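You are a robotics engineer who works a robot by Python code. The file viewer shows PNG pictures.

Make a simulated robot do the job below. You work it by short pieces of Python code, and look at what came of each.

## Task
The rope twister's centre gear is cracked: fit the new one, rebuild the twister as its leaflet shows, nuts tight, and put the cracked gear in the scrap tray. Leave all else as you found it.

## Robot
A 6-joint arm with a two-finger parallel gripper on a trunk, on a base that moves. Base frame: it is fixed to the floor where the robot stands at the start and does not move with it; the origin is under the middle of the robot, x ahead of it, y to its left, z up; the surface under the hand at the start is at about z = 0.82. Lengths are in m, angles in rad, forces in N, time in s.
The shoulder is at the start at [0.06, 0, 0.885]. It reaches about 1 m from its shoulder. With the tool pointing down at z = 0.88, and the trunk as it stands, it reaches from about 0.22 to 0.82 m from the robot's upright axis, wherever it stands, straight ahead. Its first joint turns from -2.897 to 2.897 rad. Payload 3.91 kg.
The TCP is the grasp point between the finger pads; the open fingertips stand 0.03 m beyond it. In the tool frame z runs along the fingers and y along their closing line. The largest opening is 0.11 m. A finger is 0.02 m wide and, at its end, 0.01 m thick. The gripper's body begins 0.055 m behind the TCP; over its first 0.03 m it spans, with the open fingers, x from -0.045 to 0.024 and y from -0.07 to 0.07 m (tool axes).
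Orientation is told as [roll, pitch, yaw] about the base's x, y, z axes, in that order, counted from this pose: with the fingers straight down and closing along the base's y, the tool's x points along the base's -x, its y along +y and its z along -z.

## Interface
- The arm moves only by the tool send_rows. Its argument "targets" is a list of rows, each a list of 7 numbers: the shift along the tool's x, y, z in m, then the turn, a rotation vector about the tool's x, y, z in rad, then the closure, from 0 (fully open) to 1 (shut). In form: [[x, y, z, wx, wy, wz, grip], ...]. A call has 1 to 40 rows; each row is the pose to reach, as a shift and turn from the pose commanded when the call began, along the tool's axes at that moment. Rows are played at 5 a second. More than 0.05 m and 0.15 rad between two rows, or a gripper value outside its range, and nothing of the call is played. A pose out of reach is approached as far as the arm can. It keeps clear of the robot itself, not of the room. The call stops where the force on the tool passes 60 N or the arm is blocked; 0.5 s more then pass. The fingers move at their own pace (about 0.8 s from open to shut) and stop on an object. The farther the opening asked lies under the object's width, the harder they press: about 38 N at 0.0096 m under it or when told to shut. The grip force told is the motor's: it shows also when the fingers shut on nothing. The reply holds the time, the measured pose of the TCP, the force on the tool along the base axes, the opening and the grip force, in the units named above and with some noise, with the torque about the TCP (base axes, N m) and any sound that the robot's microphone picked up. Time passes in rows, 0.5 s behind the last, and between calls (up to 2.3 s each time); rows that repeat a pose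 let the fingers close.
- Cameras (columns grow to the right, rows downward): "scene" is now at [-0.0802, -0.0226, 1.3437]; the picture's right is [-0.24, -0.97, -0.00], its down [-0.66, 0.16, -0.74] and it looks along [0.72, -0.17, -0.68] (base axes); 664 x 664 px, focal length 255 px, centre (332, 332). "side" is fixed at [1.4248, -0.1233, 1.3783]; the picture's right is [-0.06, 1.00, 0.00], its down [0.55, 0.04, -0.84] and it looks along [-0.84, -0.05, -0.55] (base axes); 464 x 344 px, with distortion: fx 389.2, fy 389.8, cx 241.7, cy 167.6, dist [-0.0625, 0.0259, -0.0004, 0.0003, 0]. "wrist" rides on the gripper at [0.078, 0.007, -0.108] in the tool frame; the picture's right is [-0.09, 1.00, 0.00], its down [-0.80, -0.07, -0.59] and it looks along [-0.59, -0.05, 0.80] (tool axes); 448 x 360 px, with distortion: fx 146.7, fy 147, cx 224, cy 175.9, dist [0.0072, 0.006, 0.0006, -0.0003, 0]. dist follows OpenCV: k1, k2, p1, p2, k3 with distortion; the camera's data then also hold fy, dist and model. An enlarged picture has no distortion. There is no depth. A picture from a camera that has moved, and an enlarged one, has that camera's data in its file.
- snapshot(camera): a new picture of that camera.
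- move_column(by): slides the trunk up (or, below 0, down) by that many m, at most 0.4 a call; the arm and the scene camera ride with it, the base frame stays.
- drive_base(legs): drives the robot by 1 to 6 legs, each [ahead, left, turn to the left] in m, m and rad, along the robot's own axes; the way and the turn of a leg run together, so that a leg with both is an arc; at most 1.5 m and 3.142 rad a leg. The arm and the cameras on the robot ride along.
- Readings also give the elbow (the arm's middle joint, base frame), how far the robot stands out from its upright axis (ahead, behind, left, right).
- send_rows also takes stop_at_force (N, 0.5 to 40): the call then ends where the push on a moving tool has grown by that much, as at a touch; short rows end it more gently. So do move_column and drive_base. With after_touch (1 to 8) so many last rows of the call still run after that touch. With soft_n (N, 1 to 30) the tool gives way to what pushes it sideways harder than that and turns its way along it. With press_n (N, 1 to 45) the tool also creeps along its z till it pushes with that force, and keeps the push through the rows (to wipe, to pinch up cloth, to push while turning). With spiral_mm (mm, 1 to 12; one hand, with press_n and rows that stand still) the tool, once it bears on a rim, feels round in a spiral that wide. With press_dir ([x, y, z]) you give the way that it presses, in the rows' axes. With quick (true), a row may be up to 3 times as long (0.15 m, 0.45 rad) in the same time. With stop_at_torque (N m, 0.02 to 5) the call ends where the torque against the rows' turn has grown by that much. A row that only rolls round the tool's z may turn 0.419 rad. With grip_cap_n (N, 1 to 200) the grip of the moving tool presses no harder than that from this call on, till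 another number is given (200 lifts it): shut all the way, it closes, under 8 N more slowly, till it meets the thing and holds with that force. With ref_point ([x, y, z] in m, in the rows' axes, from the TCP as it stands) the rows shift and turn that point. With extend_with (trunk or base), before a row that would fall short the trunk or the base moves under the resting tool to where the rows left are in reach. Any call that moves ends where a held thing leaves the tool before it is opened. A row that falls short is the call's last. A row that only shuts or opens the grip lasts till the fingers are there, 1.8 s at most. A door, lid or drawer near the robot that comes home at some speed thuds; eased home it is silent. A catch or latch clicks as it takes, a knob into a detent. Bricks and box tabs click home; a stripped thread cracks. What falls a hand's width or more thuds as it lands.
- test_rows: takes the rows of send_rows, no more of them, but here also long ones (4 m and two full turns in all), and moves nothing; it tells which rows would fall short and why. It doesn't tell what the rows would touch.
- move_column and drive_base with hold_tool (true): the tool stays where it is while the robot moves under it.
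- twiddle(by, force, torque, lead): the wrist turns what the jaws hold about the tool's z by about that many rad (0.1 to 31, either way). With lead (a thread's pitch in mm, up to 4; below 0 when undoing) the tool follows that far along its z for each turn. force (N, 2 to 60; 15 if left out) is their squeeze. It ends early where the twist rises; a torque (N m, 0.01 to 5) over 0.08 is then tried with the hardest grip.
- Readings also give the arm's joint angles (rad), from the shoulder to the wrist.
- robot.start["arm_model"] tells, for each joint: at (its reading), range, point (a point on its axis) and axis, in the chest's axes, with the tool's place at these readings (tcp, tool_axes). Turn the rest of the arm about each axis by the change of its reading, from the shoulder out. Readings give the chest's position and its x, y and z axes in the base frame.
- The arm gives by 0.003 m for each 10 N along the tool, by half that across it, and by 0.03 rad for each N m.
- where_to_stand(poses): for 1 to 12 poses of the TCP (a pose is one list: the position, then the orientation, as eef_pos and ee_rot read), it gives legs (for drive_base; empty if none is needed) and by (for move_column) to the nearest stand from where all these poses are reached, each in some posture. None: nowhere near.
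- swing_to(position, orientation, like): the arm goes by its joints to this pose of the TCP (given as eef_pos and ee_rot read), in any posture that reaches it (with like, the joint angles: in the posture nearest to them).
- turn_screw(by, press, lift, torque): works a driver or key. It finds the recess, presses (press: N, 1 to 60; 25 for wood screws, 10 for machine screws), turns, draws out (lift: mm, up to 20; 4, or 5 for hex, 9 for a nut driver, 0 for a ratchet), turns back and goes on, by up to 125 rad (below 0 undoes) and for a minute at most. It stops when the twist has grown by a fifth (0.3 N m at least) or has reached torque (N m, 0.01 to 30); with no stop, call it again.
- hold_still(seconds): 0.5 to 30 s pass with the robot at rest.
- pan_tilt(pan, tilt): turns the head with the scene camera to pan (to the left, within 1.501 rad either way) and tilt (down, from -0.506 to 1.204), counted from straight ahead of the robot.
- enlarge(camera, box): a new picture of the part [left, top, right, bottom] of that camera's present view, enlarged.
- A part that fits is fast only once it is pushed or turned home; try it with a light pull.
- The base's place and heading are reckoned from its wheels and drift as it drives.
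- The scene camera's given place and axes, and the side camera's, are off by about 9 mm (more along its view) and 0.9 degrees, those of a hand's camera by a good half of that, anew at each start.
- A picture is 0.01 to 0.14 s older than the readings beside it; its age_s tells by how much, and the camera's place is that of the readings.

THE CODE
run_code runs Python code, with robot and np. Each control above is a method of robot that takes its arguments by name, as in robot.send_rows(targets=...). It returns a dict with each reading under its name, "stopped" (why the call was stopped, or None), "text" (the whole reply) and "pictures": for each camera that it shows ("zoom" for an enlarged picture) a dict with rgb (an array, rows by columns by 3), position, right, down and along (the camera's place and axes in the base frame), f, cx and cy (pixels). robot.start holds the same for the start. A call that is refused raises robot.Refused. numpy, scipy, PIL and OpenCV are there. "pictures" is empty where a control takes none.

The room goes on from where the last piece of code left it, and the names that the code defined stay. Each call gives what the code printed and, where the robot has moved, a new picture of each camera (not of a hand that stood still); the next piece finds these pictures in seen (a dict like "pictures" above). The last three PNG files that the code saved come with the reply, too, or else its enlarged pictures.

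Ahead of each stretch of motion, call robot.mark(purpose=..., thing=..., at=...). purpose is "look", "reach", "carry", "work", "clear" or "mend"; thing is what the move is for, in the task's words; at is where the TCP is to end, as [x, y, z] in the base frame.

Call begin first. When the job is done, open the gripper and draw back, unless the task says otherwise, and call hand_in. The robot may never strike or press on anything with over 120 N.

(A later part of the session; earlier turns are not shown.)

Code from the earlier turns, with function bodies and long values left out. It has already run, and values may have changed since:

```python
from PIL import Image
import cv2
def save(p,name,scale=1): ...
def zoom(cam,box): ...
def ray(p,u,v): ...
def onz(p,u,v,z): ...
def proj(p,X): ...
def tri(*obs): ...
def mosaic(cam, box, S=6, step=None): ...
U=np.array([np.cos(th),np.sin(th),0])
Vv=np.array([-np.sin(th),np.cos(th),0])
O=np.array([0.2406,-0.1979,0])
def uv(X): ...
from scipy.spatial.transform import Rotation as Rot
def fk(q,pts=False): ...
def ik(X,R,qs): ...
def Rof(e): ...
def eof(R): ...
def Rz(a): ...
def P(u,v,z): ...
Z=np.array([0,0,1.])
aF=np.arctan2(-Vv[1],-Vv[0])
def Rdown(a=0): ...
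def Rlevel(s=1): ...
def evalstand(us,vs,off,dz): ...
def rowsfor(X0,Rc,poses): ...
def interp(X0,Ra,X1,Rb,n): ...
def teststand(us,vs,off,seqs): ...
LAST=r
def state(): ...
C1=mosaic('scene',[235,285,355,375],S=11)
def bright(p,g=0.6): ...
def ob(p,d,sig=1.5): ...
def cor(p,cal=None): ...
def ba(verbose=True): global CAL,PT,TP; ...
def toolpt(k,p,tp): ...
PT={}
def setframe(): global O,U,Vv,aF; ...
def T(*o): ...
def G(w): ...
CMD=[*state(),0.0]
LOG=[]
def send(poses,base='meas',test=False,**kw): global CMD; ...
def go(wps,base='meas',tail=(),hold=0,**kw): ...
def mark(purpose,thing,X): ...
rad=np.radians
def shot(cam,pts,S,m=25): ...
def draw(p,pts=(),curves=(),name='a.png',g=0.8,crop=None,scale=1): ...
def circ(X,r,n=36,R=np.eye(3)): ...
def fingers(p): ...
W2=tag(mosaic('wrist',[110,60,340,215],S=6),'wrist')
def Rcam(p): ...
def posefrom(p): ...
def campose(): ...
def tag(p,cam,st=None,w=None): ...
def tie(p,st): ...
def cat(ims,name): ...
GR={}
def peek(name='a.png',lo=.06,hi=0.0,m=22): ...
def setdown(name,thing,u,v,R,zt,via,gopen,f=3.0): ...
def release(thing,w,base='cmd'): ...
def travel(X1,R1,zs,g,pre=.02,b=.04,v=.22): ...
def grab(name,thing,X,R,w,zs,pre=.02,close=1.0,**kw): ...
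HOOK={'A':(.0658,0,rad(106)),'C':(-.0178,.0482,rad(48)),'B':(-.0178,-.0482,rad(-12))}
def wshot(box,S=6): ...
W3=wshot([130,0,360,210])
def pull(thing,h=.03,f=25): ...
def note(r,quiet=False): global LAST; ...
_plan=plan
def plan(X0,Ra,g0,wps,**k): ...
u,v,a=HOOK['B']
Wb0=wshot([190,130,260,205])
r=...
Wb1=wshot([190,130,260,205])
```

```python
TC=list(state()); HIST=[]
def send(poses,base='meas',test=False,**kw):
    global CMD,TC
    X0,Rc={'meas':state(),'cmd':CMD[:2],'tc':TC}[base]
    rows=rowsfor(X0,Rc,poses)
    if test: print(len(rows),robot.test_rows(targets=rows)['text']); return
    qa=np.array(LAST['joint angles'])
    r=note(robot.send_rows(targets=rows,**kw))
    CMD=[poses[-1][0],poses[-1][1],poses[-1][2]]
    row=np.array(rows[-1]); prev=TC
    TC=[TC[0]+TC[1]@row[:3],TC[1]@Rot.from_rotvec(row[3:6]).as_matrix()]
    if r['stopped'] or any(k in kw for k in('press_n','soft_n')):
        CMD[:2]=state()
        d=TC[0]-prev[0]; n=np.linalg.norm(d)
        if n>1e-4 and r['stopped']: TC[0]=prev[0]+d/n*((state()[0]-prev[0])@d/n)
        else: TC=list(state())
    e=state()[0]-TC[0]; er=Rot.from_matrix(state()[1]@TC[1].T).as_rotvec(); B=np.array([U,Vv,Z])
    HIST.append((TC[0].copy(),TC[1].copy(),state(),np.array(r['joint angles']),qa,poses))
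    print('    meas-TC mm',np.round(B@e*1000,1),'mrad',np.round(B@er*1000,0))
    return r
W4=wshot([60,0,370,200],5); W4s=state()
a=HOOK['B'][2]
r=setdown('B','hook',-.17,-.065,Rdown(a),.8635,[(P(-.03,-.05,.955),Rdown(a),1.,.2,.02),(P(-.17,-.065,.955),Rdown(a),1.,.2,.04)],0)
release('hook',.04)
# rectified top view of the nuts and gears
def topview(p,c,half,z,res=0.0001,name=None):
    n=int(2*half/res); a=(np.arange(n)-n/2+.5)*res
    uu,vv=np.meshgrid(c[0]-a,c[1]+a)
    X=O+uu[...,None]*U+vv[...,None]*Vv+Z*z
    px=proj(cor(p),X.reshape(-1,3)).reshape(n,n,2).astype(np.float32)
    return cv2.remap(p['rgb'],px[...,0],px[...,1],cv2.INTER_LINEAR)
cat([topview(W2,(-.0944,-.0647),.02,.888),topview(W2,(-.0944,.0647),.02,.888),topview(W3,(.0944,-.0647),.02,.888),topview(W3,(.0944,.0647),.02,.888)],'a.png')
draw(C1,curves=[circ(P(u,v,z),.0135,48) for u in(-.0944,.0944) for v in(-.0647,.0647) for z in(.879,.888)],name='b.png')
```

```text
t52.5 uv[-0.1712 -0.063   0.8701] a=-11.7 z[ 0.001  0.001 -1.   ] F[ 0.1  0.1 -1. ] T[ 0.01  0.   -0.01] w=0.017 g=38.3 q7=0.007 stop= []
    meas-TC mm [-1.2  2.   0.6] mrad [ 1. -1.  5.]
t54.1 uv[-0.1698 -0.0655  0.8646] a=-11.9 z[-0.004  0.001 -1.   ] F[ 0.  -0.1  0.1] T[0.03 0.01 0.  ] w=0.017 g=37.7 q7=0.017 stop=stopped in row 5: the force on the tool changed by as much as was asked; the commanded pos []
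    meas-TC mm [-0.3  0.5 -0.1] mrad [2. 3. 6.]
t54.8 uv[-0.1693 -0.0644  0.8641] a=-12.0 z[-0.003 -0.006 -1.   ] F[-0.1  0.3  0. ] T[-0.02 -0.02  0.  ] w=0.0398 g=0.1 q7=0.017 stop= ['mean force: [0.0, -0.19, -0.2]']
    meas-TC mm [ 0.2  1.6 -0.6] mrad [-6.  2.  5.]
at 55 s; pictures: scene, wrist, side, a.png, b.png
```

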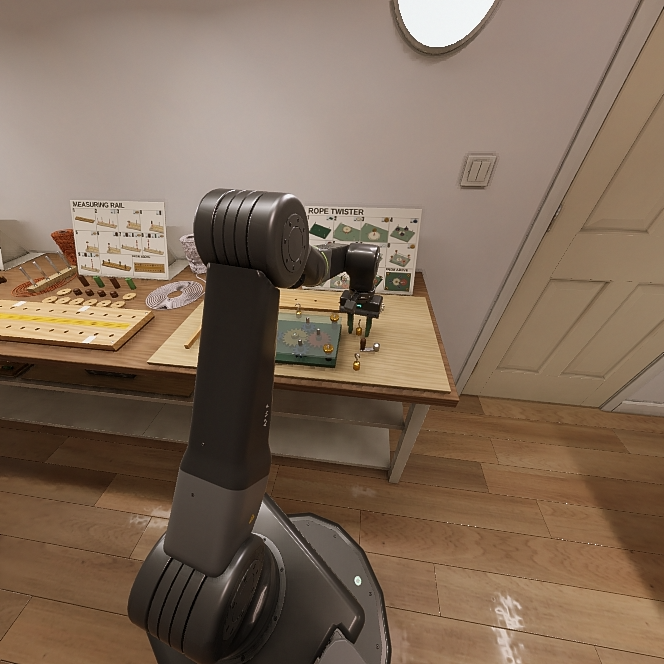

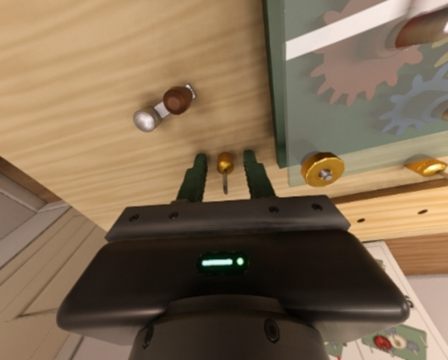

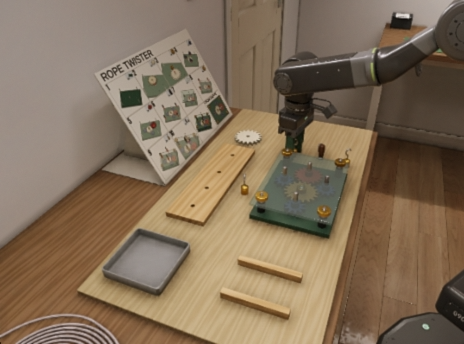

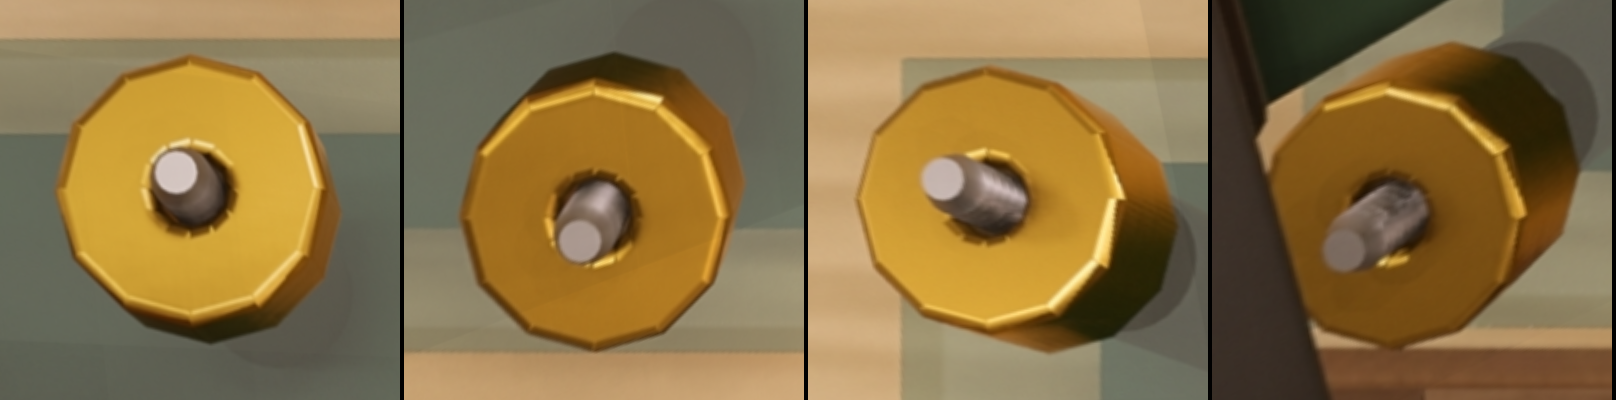

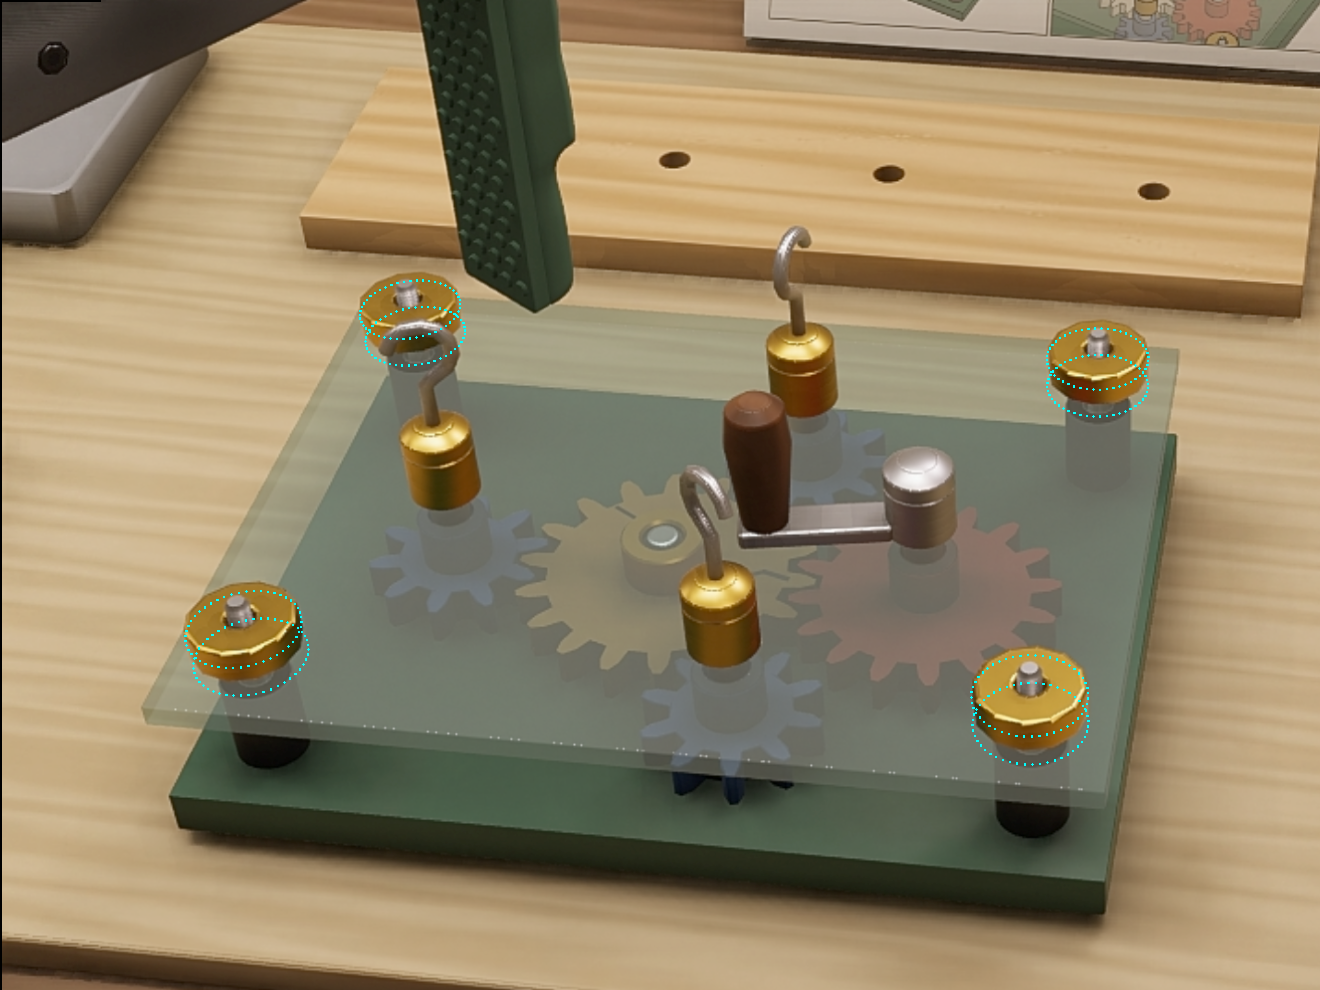

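```python
NUT={'s1':(-.0944,-.0647),'s2':(.0944,-.0647),'s3':(.0944,.0647),'s4':(-.0944,.0647)}
def sync():
    global CMD,TC
    CMD=[*state(),G(LAST['width'])]; TC=list(state())
X=P(*NUT['s1'],.9115); R=Rdown(rad(-15))
mark('reach','nut',X)
go(travel(X,R,.945,G(.04),.018,b=.02))
go([(X,R,G(.04),.04)])
Ca,Sa=peek('a.png',lo=.04); Wa=wshot([185,125,265,205]); save(Wa,'b.png',2)
```

```text
t56.4 uv[-0.0946 -0.068   0.9287] a=-15.0 z[ 0.001  0.002 -1.   ] F[ 0.3 -1.   0.3] T[-0.01  0.01  0.  ] w=0.0398 g=0.1 q7=0.195 stop= []
    meas-TC mm [ 0.1 -0.9 -1.6] mrad [-4.  1.  6.]
t57.4 uv[-0.095  -0.0642  0.912 ] a=-14.9 z[ 0.002  0.001 -1.   ] F[-0.1 -0.3  0.1] T[ 0.01 -0.03 -0.02] w=0.0398 g=0.1 q7=0.194 stop= []
    meas-TC mm [-0.6 -0.5 -1.1] mrad [-3. -2.  7.]
at 57 s; pictures: scene, wrist, side, a.png, b.png
```

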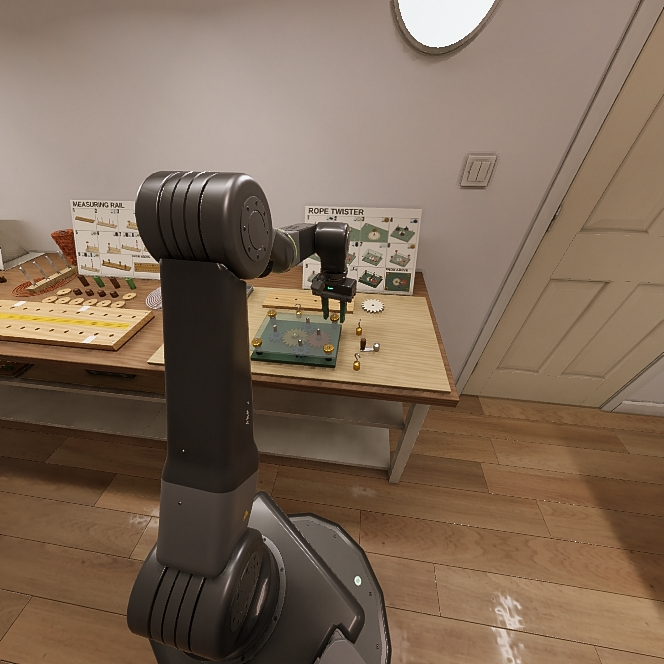

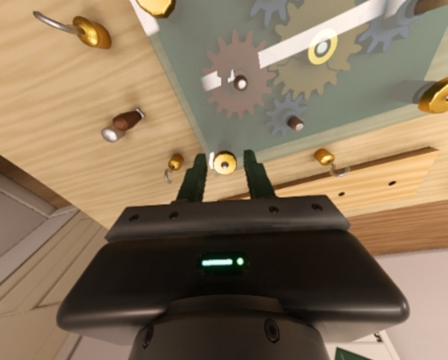

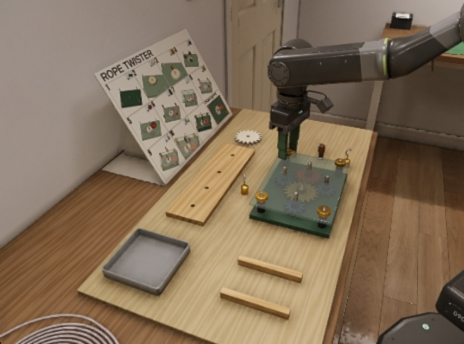

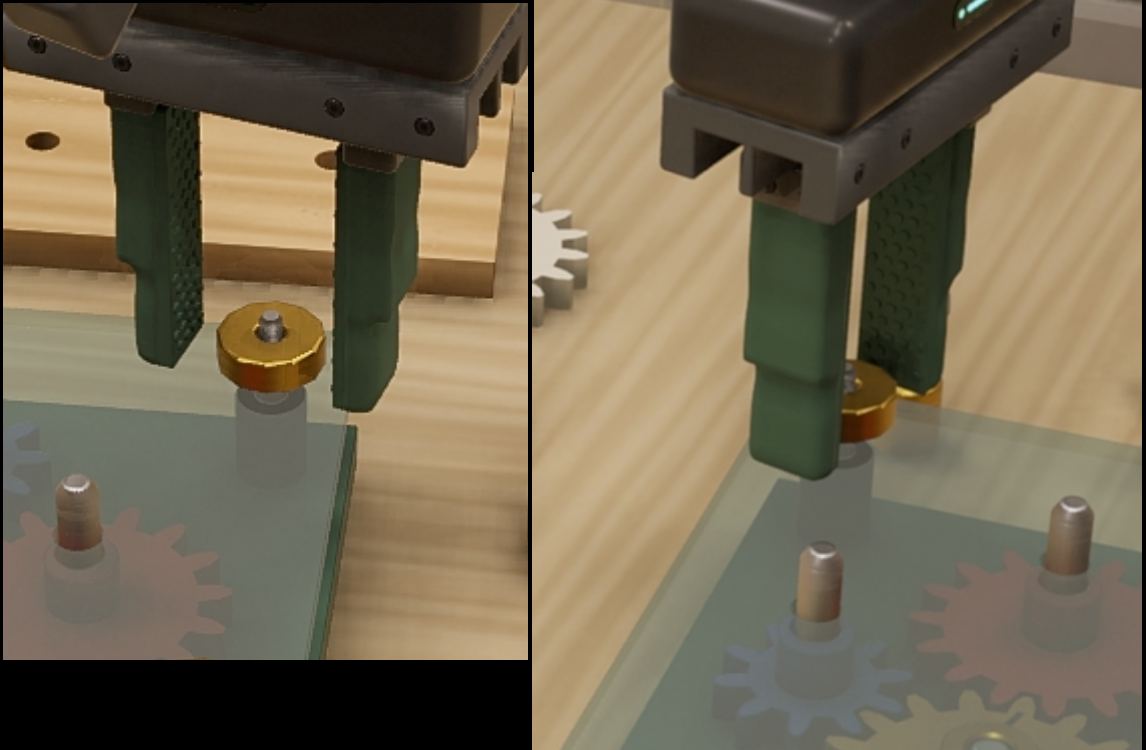

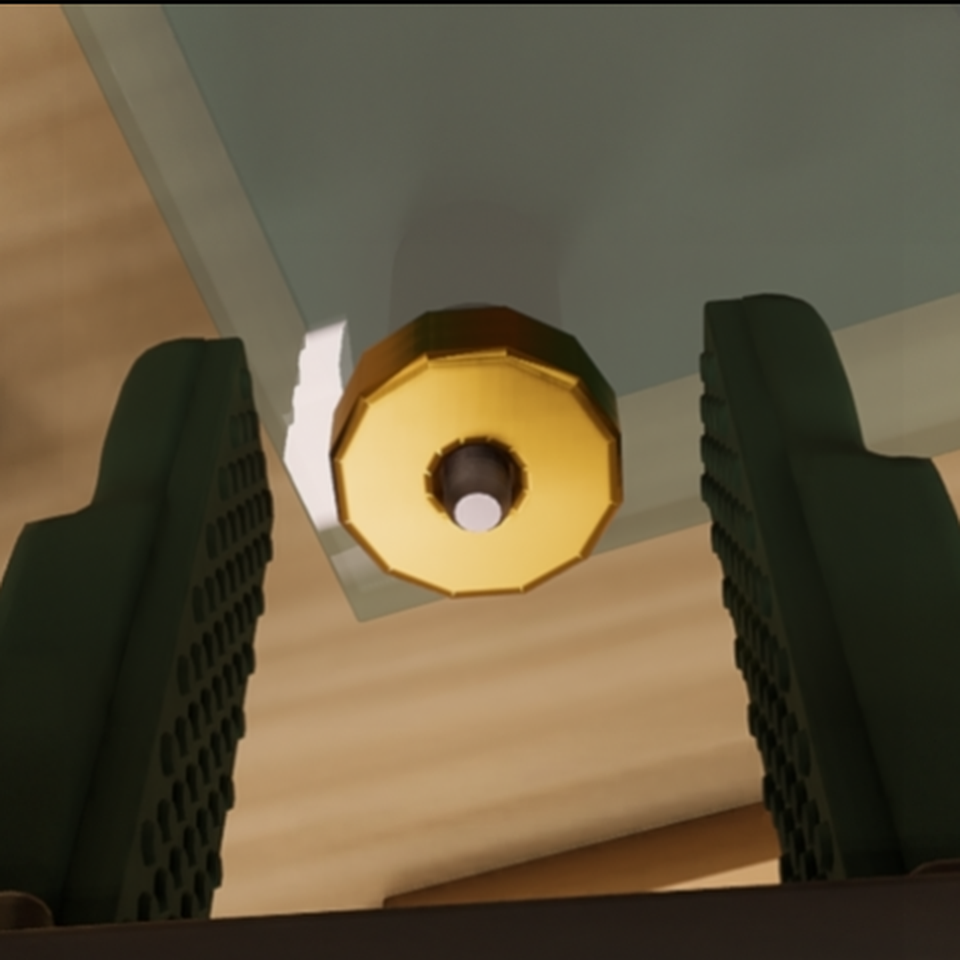

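```python
Xw=onz(cor(Wa),239,255.5,.8966); print(uv(Xw),Wa['st'][1].T@(Xw-Wa['st'][0]),uv(Wa['st'][0]))
mark('work','nut',state()[0])
r=note(robot.twiddle(by=-6.28,force=25,torque=0.6,lead=-1.0)); sync()
Cb,Sb=peek('a.png',lo=.04); Wb=wshot([185,125,265,205]); save(Wb,'b.png',2)
```

```text
[-0.0928 -0.0646  0.8966] [-0.001  -0.0004  0.0144] [-0.0922 -0.0637  0.911 ]
t91.0 uv[-0.0953 -0.0658  0.9123] a=-15.3 z[ 0.004  0.002 -1.   ] F[0.9 0.4 0.2] T[0.03 0.03 0.  ] w=0.0407 g=0.1 q7=0.197 stop= ['mean force: [0.28, -0.29, -0.06]', 'fingers rolled: -6.283', 'strokes: 4']
at 91 s; pictures: scene, wrist, side, a.png, b.png
```

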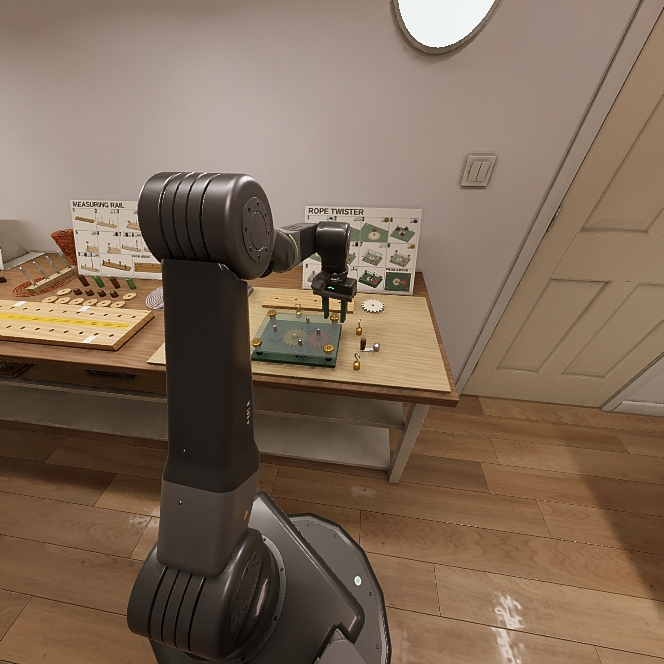

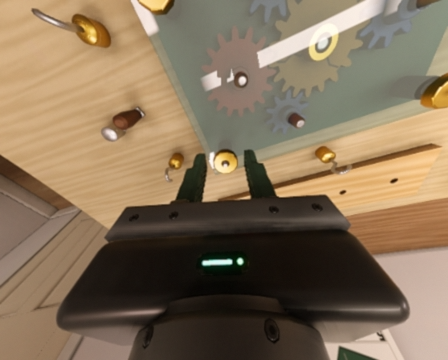

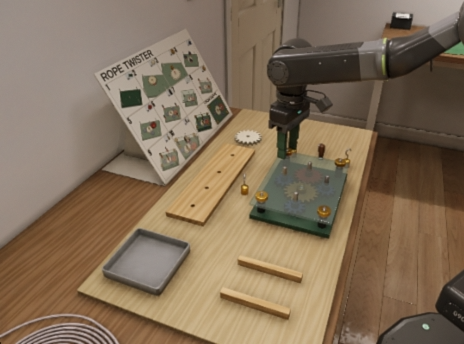

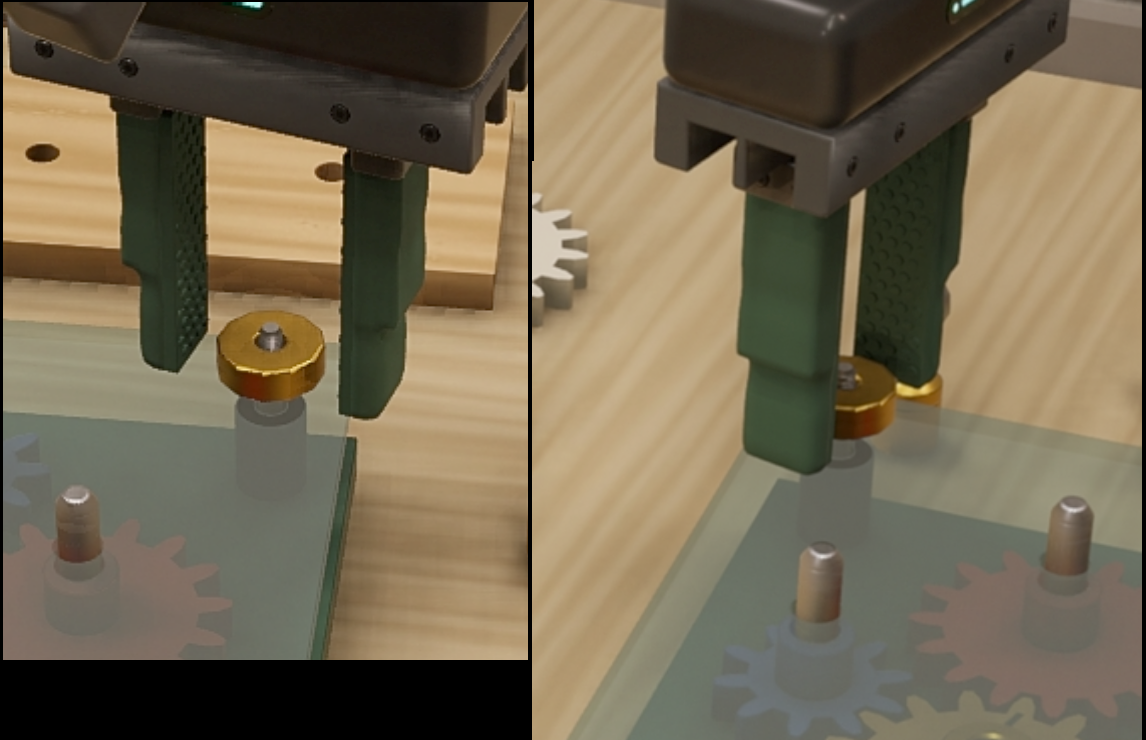

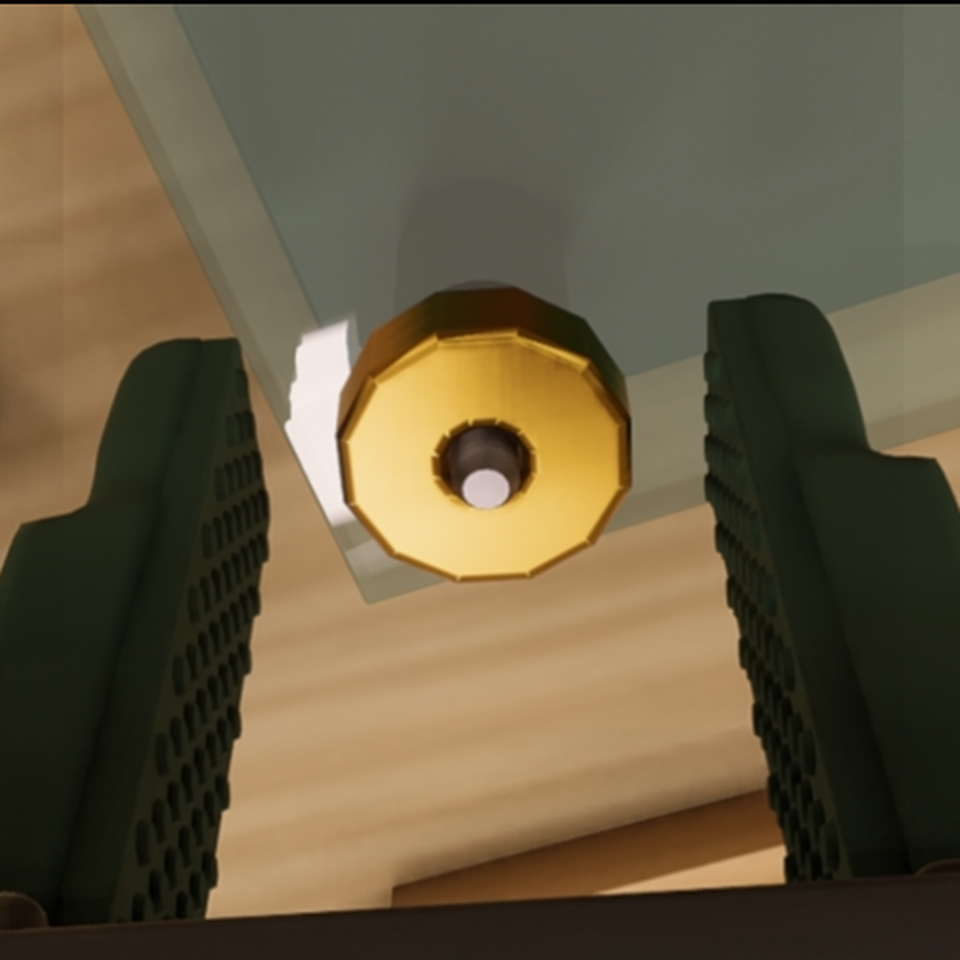

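```python
print(LAST['text'])
def side_crop(p,X,half=70,sc=5):
    u,v=proj(cor(p),X); return np.array(Image.fromarray(p['rgb']).crop((int(u-half),int(v-half),int(u+half),int(v+half))).resize((2*half*sc,2*half*sc),Image.LANCZOS))
cat([side_crop(Ca,P(*NUT['s1'],.887)),side_crop(Cb,P(*NUT['s1'],.887))],'a.png')
Sn=shot('side',[P(*NUT['s3'],.87),P(*NUT['s3'],.9)],30,12); save(Sn,'b.png')
```

```text
time_s: 91.0
eef_pos: [0.6066, -0.0691, 0.9123]
ee_rot: [0.003, 0.003, -2.141]
force: [1.0, 0.1, 0.2]
mean force: [0.28, -0.29, -0.06]
torque: [0.04, 0.02, 0.0]
width: 0.0407
grasp_force: 0.1
joint angles: [1.044, 0.686, 0.0, 1.114, 0.003, 1.34, 0.197]
elbow: [0.7922, 0.2256, 1.2493]
trunk travel left (down, up): [-0.3, 0.24]
robot x, y, heading: [0.8355, 0.489, -0.901]
stands out: [0.399, 0.28, 0.28, 0.579]
chest position: [0.8375, 0.4893, 0.8852]
chest axes: [[0.6228, -0.7824, -0.0004], [0.7824, 0.6228, 0.0018], [-0.0011, -0.0014, 1.0]]
head pan, tilt: [-0.85, 0.702]
fingers rolled: -6.283
strokes: 4
at 91 s; pictures: a.png, b.png
```

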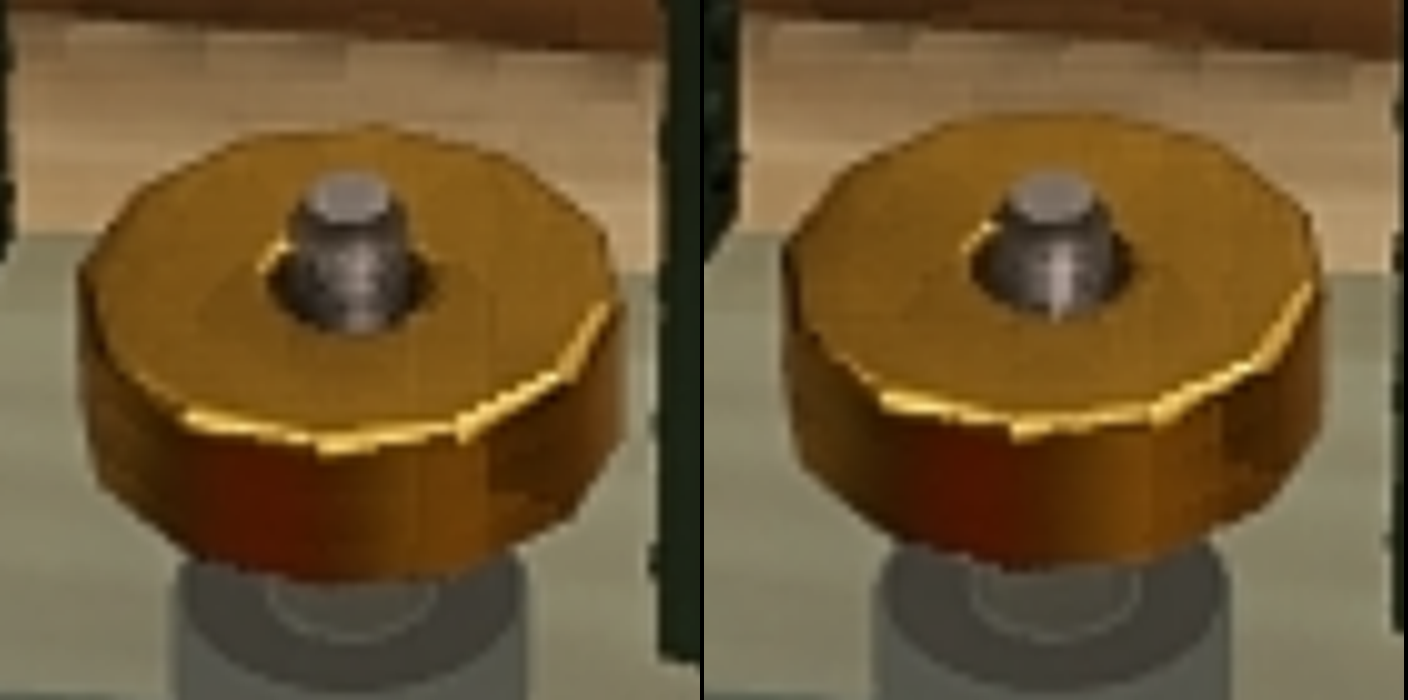

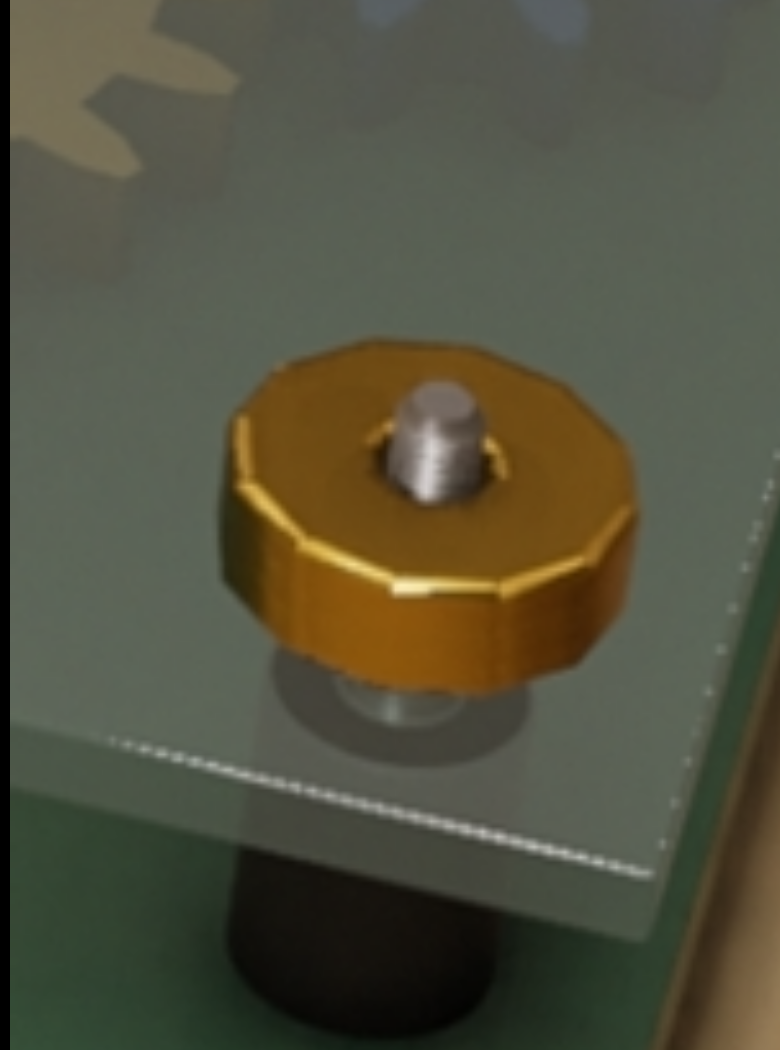

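```python
def rollrows(a0,a1,z0,z1,g,step=.41):
    n=int(np.ceil(abs(a1-a0)/step))+1
    w=np.ones(n); w[0]=w[-1]=.5; s=np.cumsum(w)/w.sum()
    return [[0,0,float(z0+(z1-z0)*t),0,0,float(a0+(a1-a0)*t),float(g)] for t in s]
def raw(rows,**kw):
    r=note(robot.send_rows(targets=rows,**kw)); sync(); CMD[2]=rows[-1][6]; return r
GO,GC=G(.034),G(.0195)
def stroke(back,fwd,dz_back=0.0,extra=.0012,**kw):
    # back: roll with open jaws (tool z), fwd: roll with the nut held; z along the tool (down +)
    rows=[]
    if back:
        rows+=[[0,0,0,0,0,0,GO]]+rollrows(0,back,0,dz_back,GO)
    rows+=[[0,0,dz_back,0,0,back,GC]]
    ze=dz_back+fwd/(2*np.pi)*.001-extra
    rows+=rollrows(back,back+fwd,dz_back,ze,GC); rows+=[rows[-1]]
    return raw(rows,**kw)
mark('work','nut',state()[0])
r=stroke(rad(150),-rad(330))
Cb2,Sb2=peek('a.png',lo=.04)
```

```text
t97.5 uv[-0.0946 -0.0645  0.9127] a=164.8 z[-0.001 -0.001 -1.   ] F[ 1.8  0.3 -3.2] T[-0.05 -0.01 -0.03] w=0.0254 g=22.9 q7=-2.941 stop= []
at 98 s; pictures: scene, wrist, side, a.png
```

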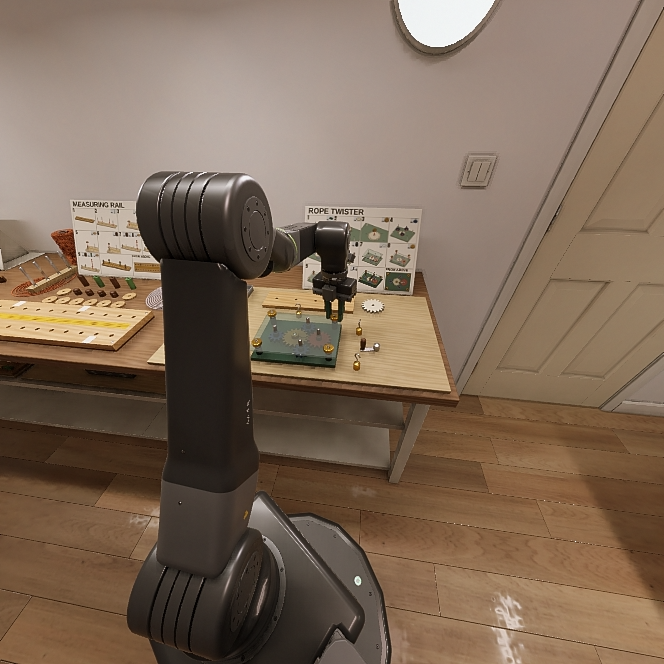

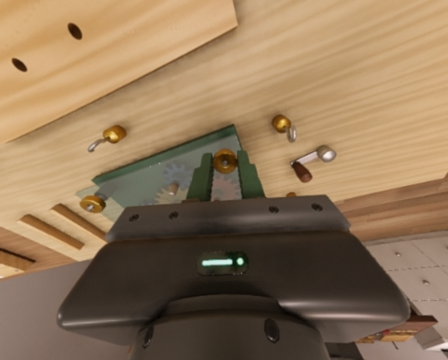

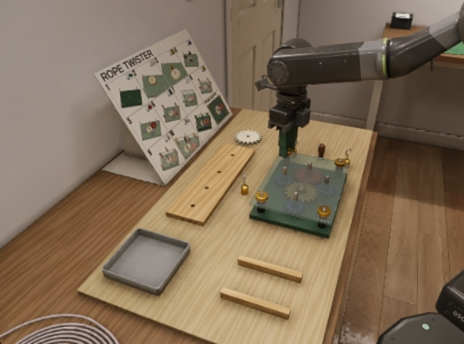

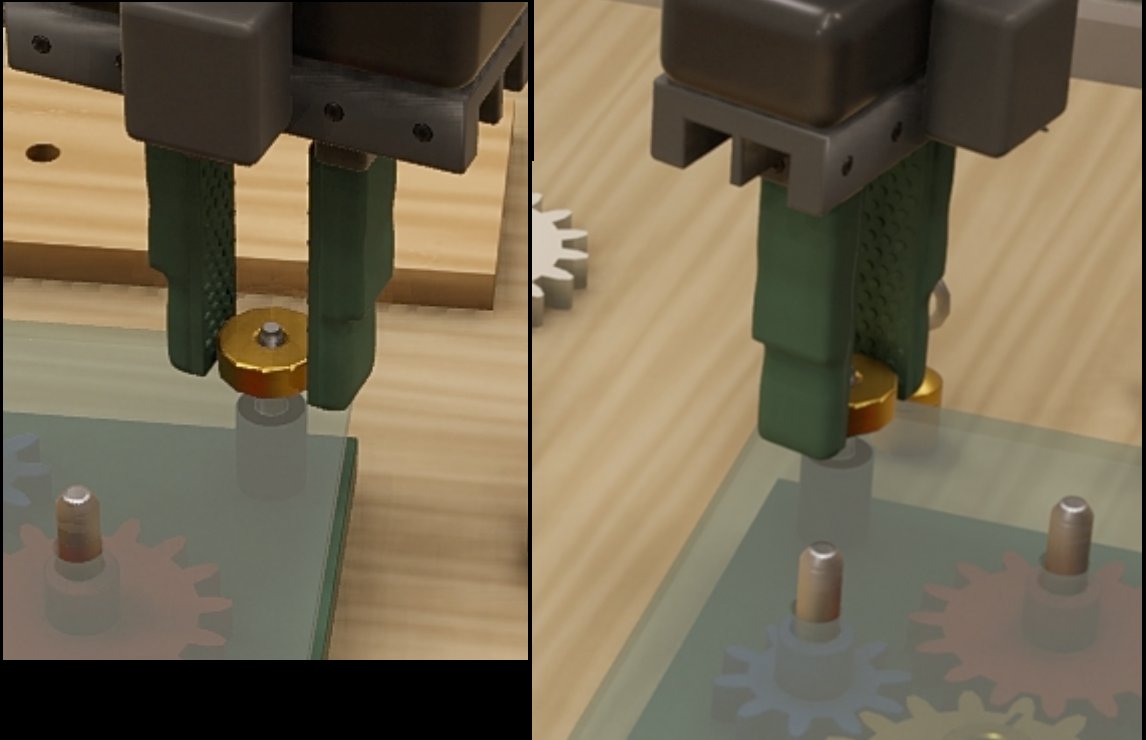

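```python
turns=1+330/360
def spinoff(turns,maxn=8,extra=.0016,prev=.0016):
    for i in range(maxn):
        r=stroke(rad(330),-rad(330),dz_back=prev,extra=extra); prev=extra; turns+=330/360
        if r['stopped'] or r['force'][2]>-1.5 or not .023<r['width']<.028 or np.hypot(*r['force'][:2])>12: break
    print('turns',turns); return turns
turns=spinoff(turns,4,prev=.0012)
Cb2,Sb2=peek('a.png',lo=.04)
```

```text
t105.8 uv[-0.0956 -0.0657  0.9139] a=164.7 z[-0.     0.003 -1.   ] F[-1.2  2.9 -5.1] T[-0.   -0.03 -0.03] w=0.0264 g=23.7 q7=-2.944 stop= []
t114.4 uv[-0.0949 -0.0658  0.9149] a=164.7 z[ 0.002  0.003 -1.   ] F[1.8 0.5 0. ] T[-0.03 -0.01 -0.04] w=0.0258 g=25.0 q7=-2.944 stop= []
turns 3.7499999999999996
at 114 s; pictures: scene, wrist, side, a.png
```

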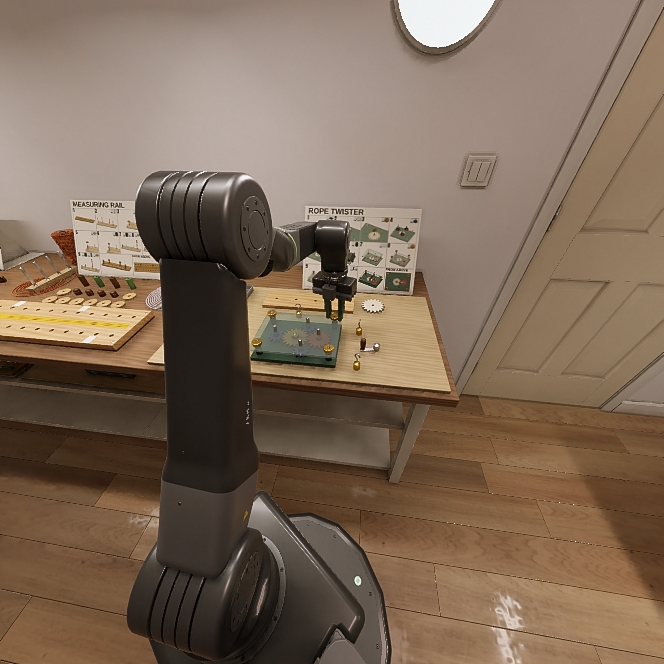

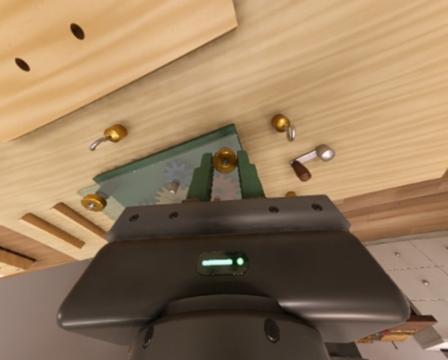

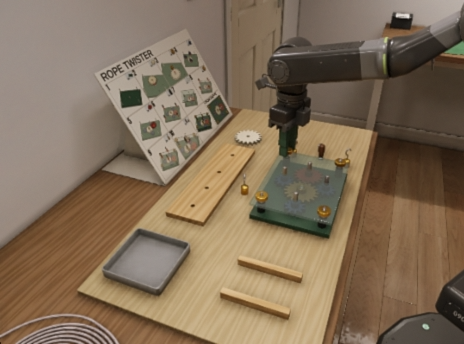

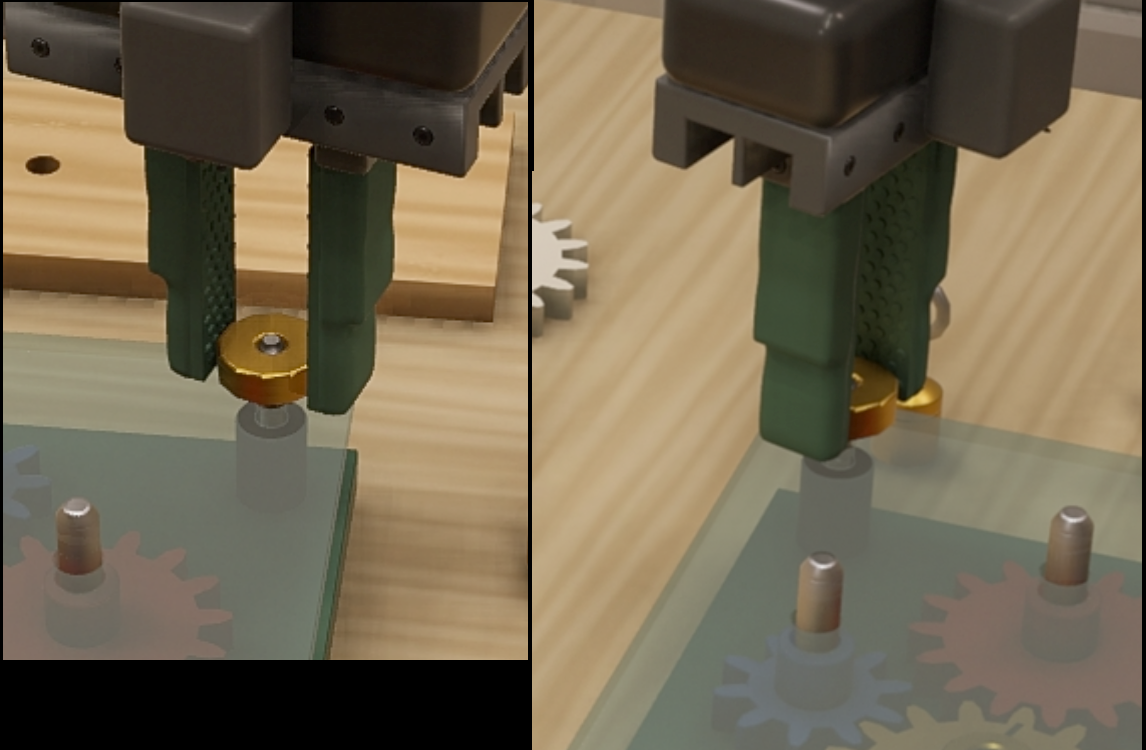

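```python
GR['s1']=(state(),list(CMD))
mark('work','nut',CMD[0]+Z*.02)
r=go([(CMD[0]+Z*.02,CMD[1],CMD[2],.025)],base='cmd',stop_at_force=5)
Cb2,Sb2=peek('a.png',lo=.05)
```

```text
t115.3 uv[-0.0949 -0.0658  0.915 ] a=164.8 z[ 0.002  0.006 -1.   ] F[ 1.1  0.2 -1.3] T[ 0.06 -0.05  0.05] w=0.0258 g=25.2 q7=-2.943 stop=stopped in row 2: the force on the tool changed by as much as was asked; the commanded pos []
    meas-TC mm [0. 0. 0.] mrad [3. 0. 1.]
at 115 s; pictures: scene, wrist, side, a.png
```

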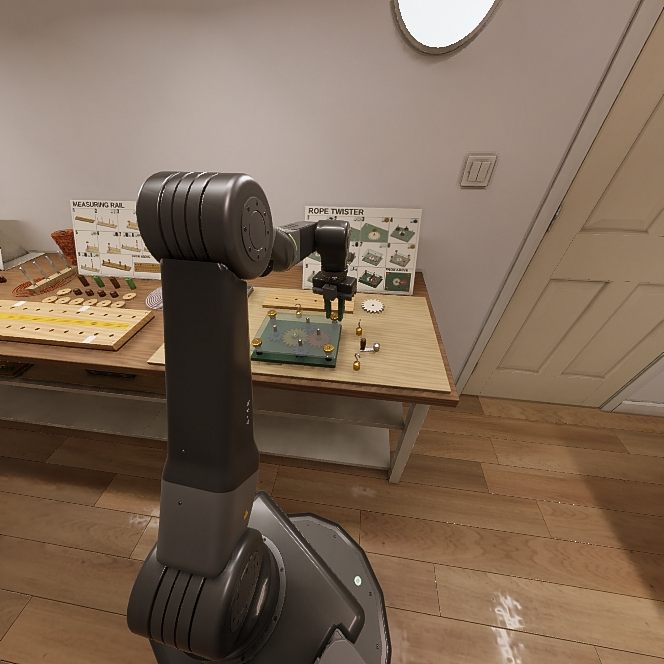

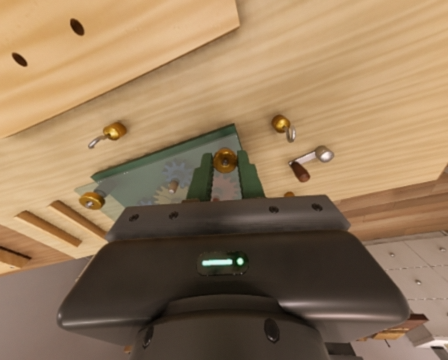

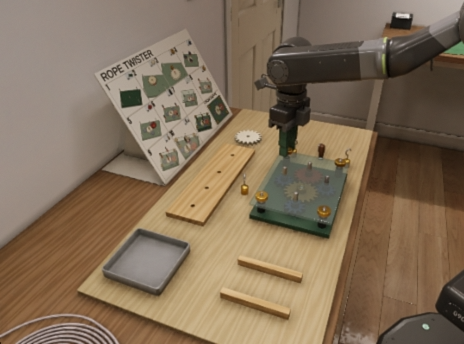

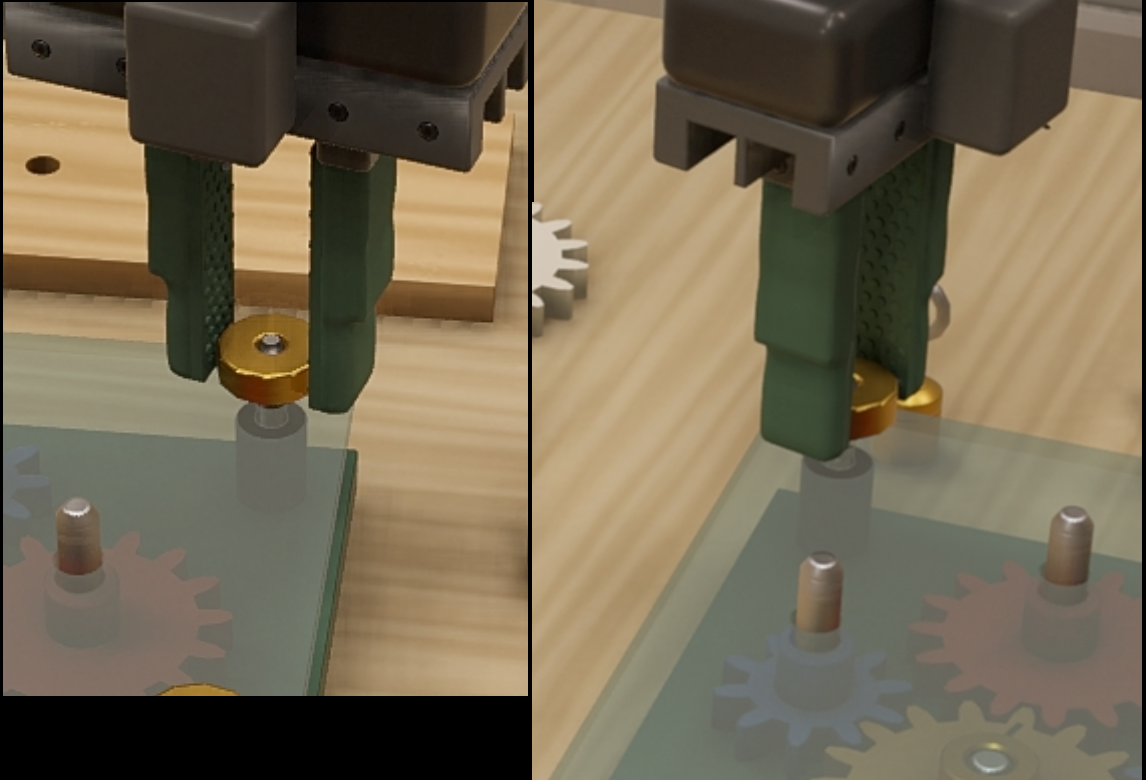

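```python
def spinoff(turns,maxn=8,extra=.0024,z0=.9113):
    for i in range(maxn):
        zc=LAST['eef_pos'][2]-LAST['force'][2]*.0003
        r=stroke(rad(330),-rad(330),dz_back=float(zc-(z0+turns*.001)),extra=extra); turns+=330/360
        print('   turns %.2f rise %.1f'%(turns,(r['eef_pos'][2]-z0)*1000))
        if r['stopped'] or r['force'][2]>-1.5 or not .023<r['width']<.028 or np.hypot(*r['force'][:2])>12: break
    return turns
mark('work','nut',state()[0])
turns=spinoff(turns,6)
Cb2,Sb2=peek('a.png',lo=.04)
```

```text
t123.6 uv[-0.0954 -0.0655  0.9186] a=165.0 z[ 0.007  0.    -1.   ] F[ 0.4  0.5 -0.4] T[ 0.01 -0.01  0.01] w=0.0258 g=22.7 q7=-2.948 stop= []
   turns 4.67 rise 7.3
at 124 s; pictures: scene, wrist, side, a.png
```

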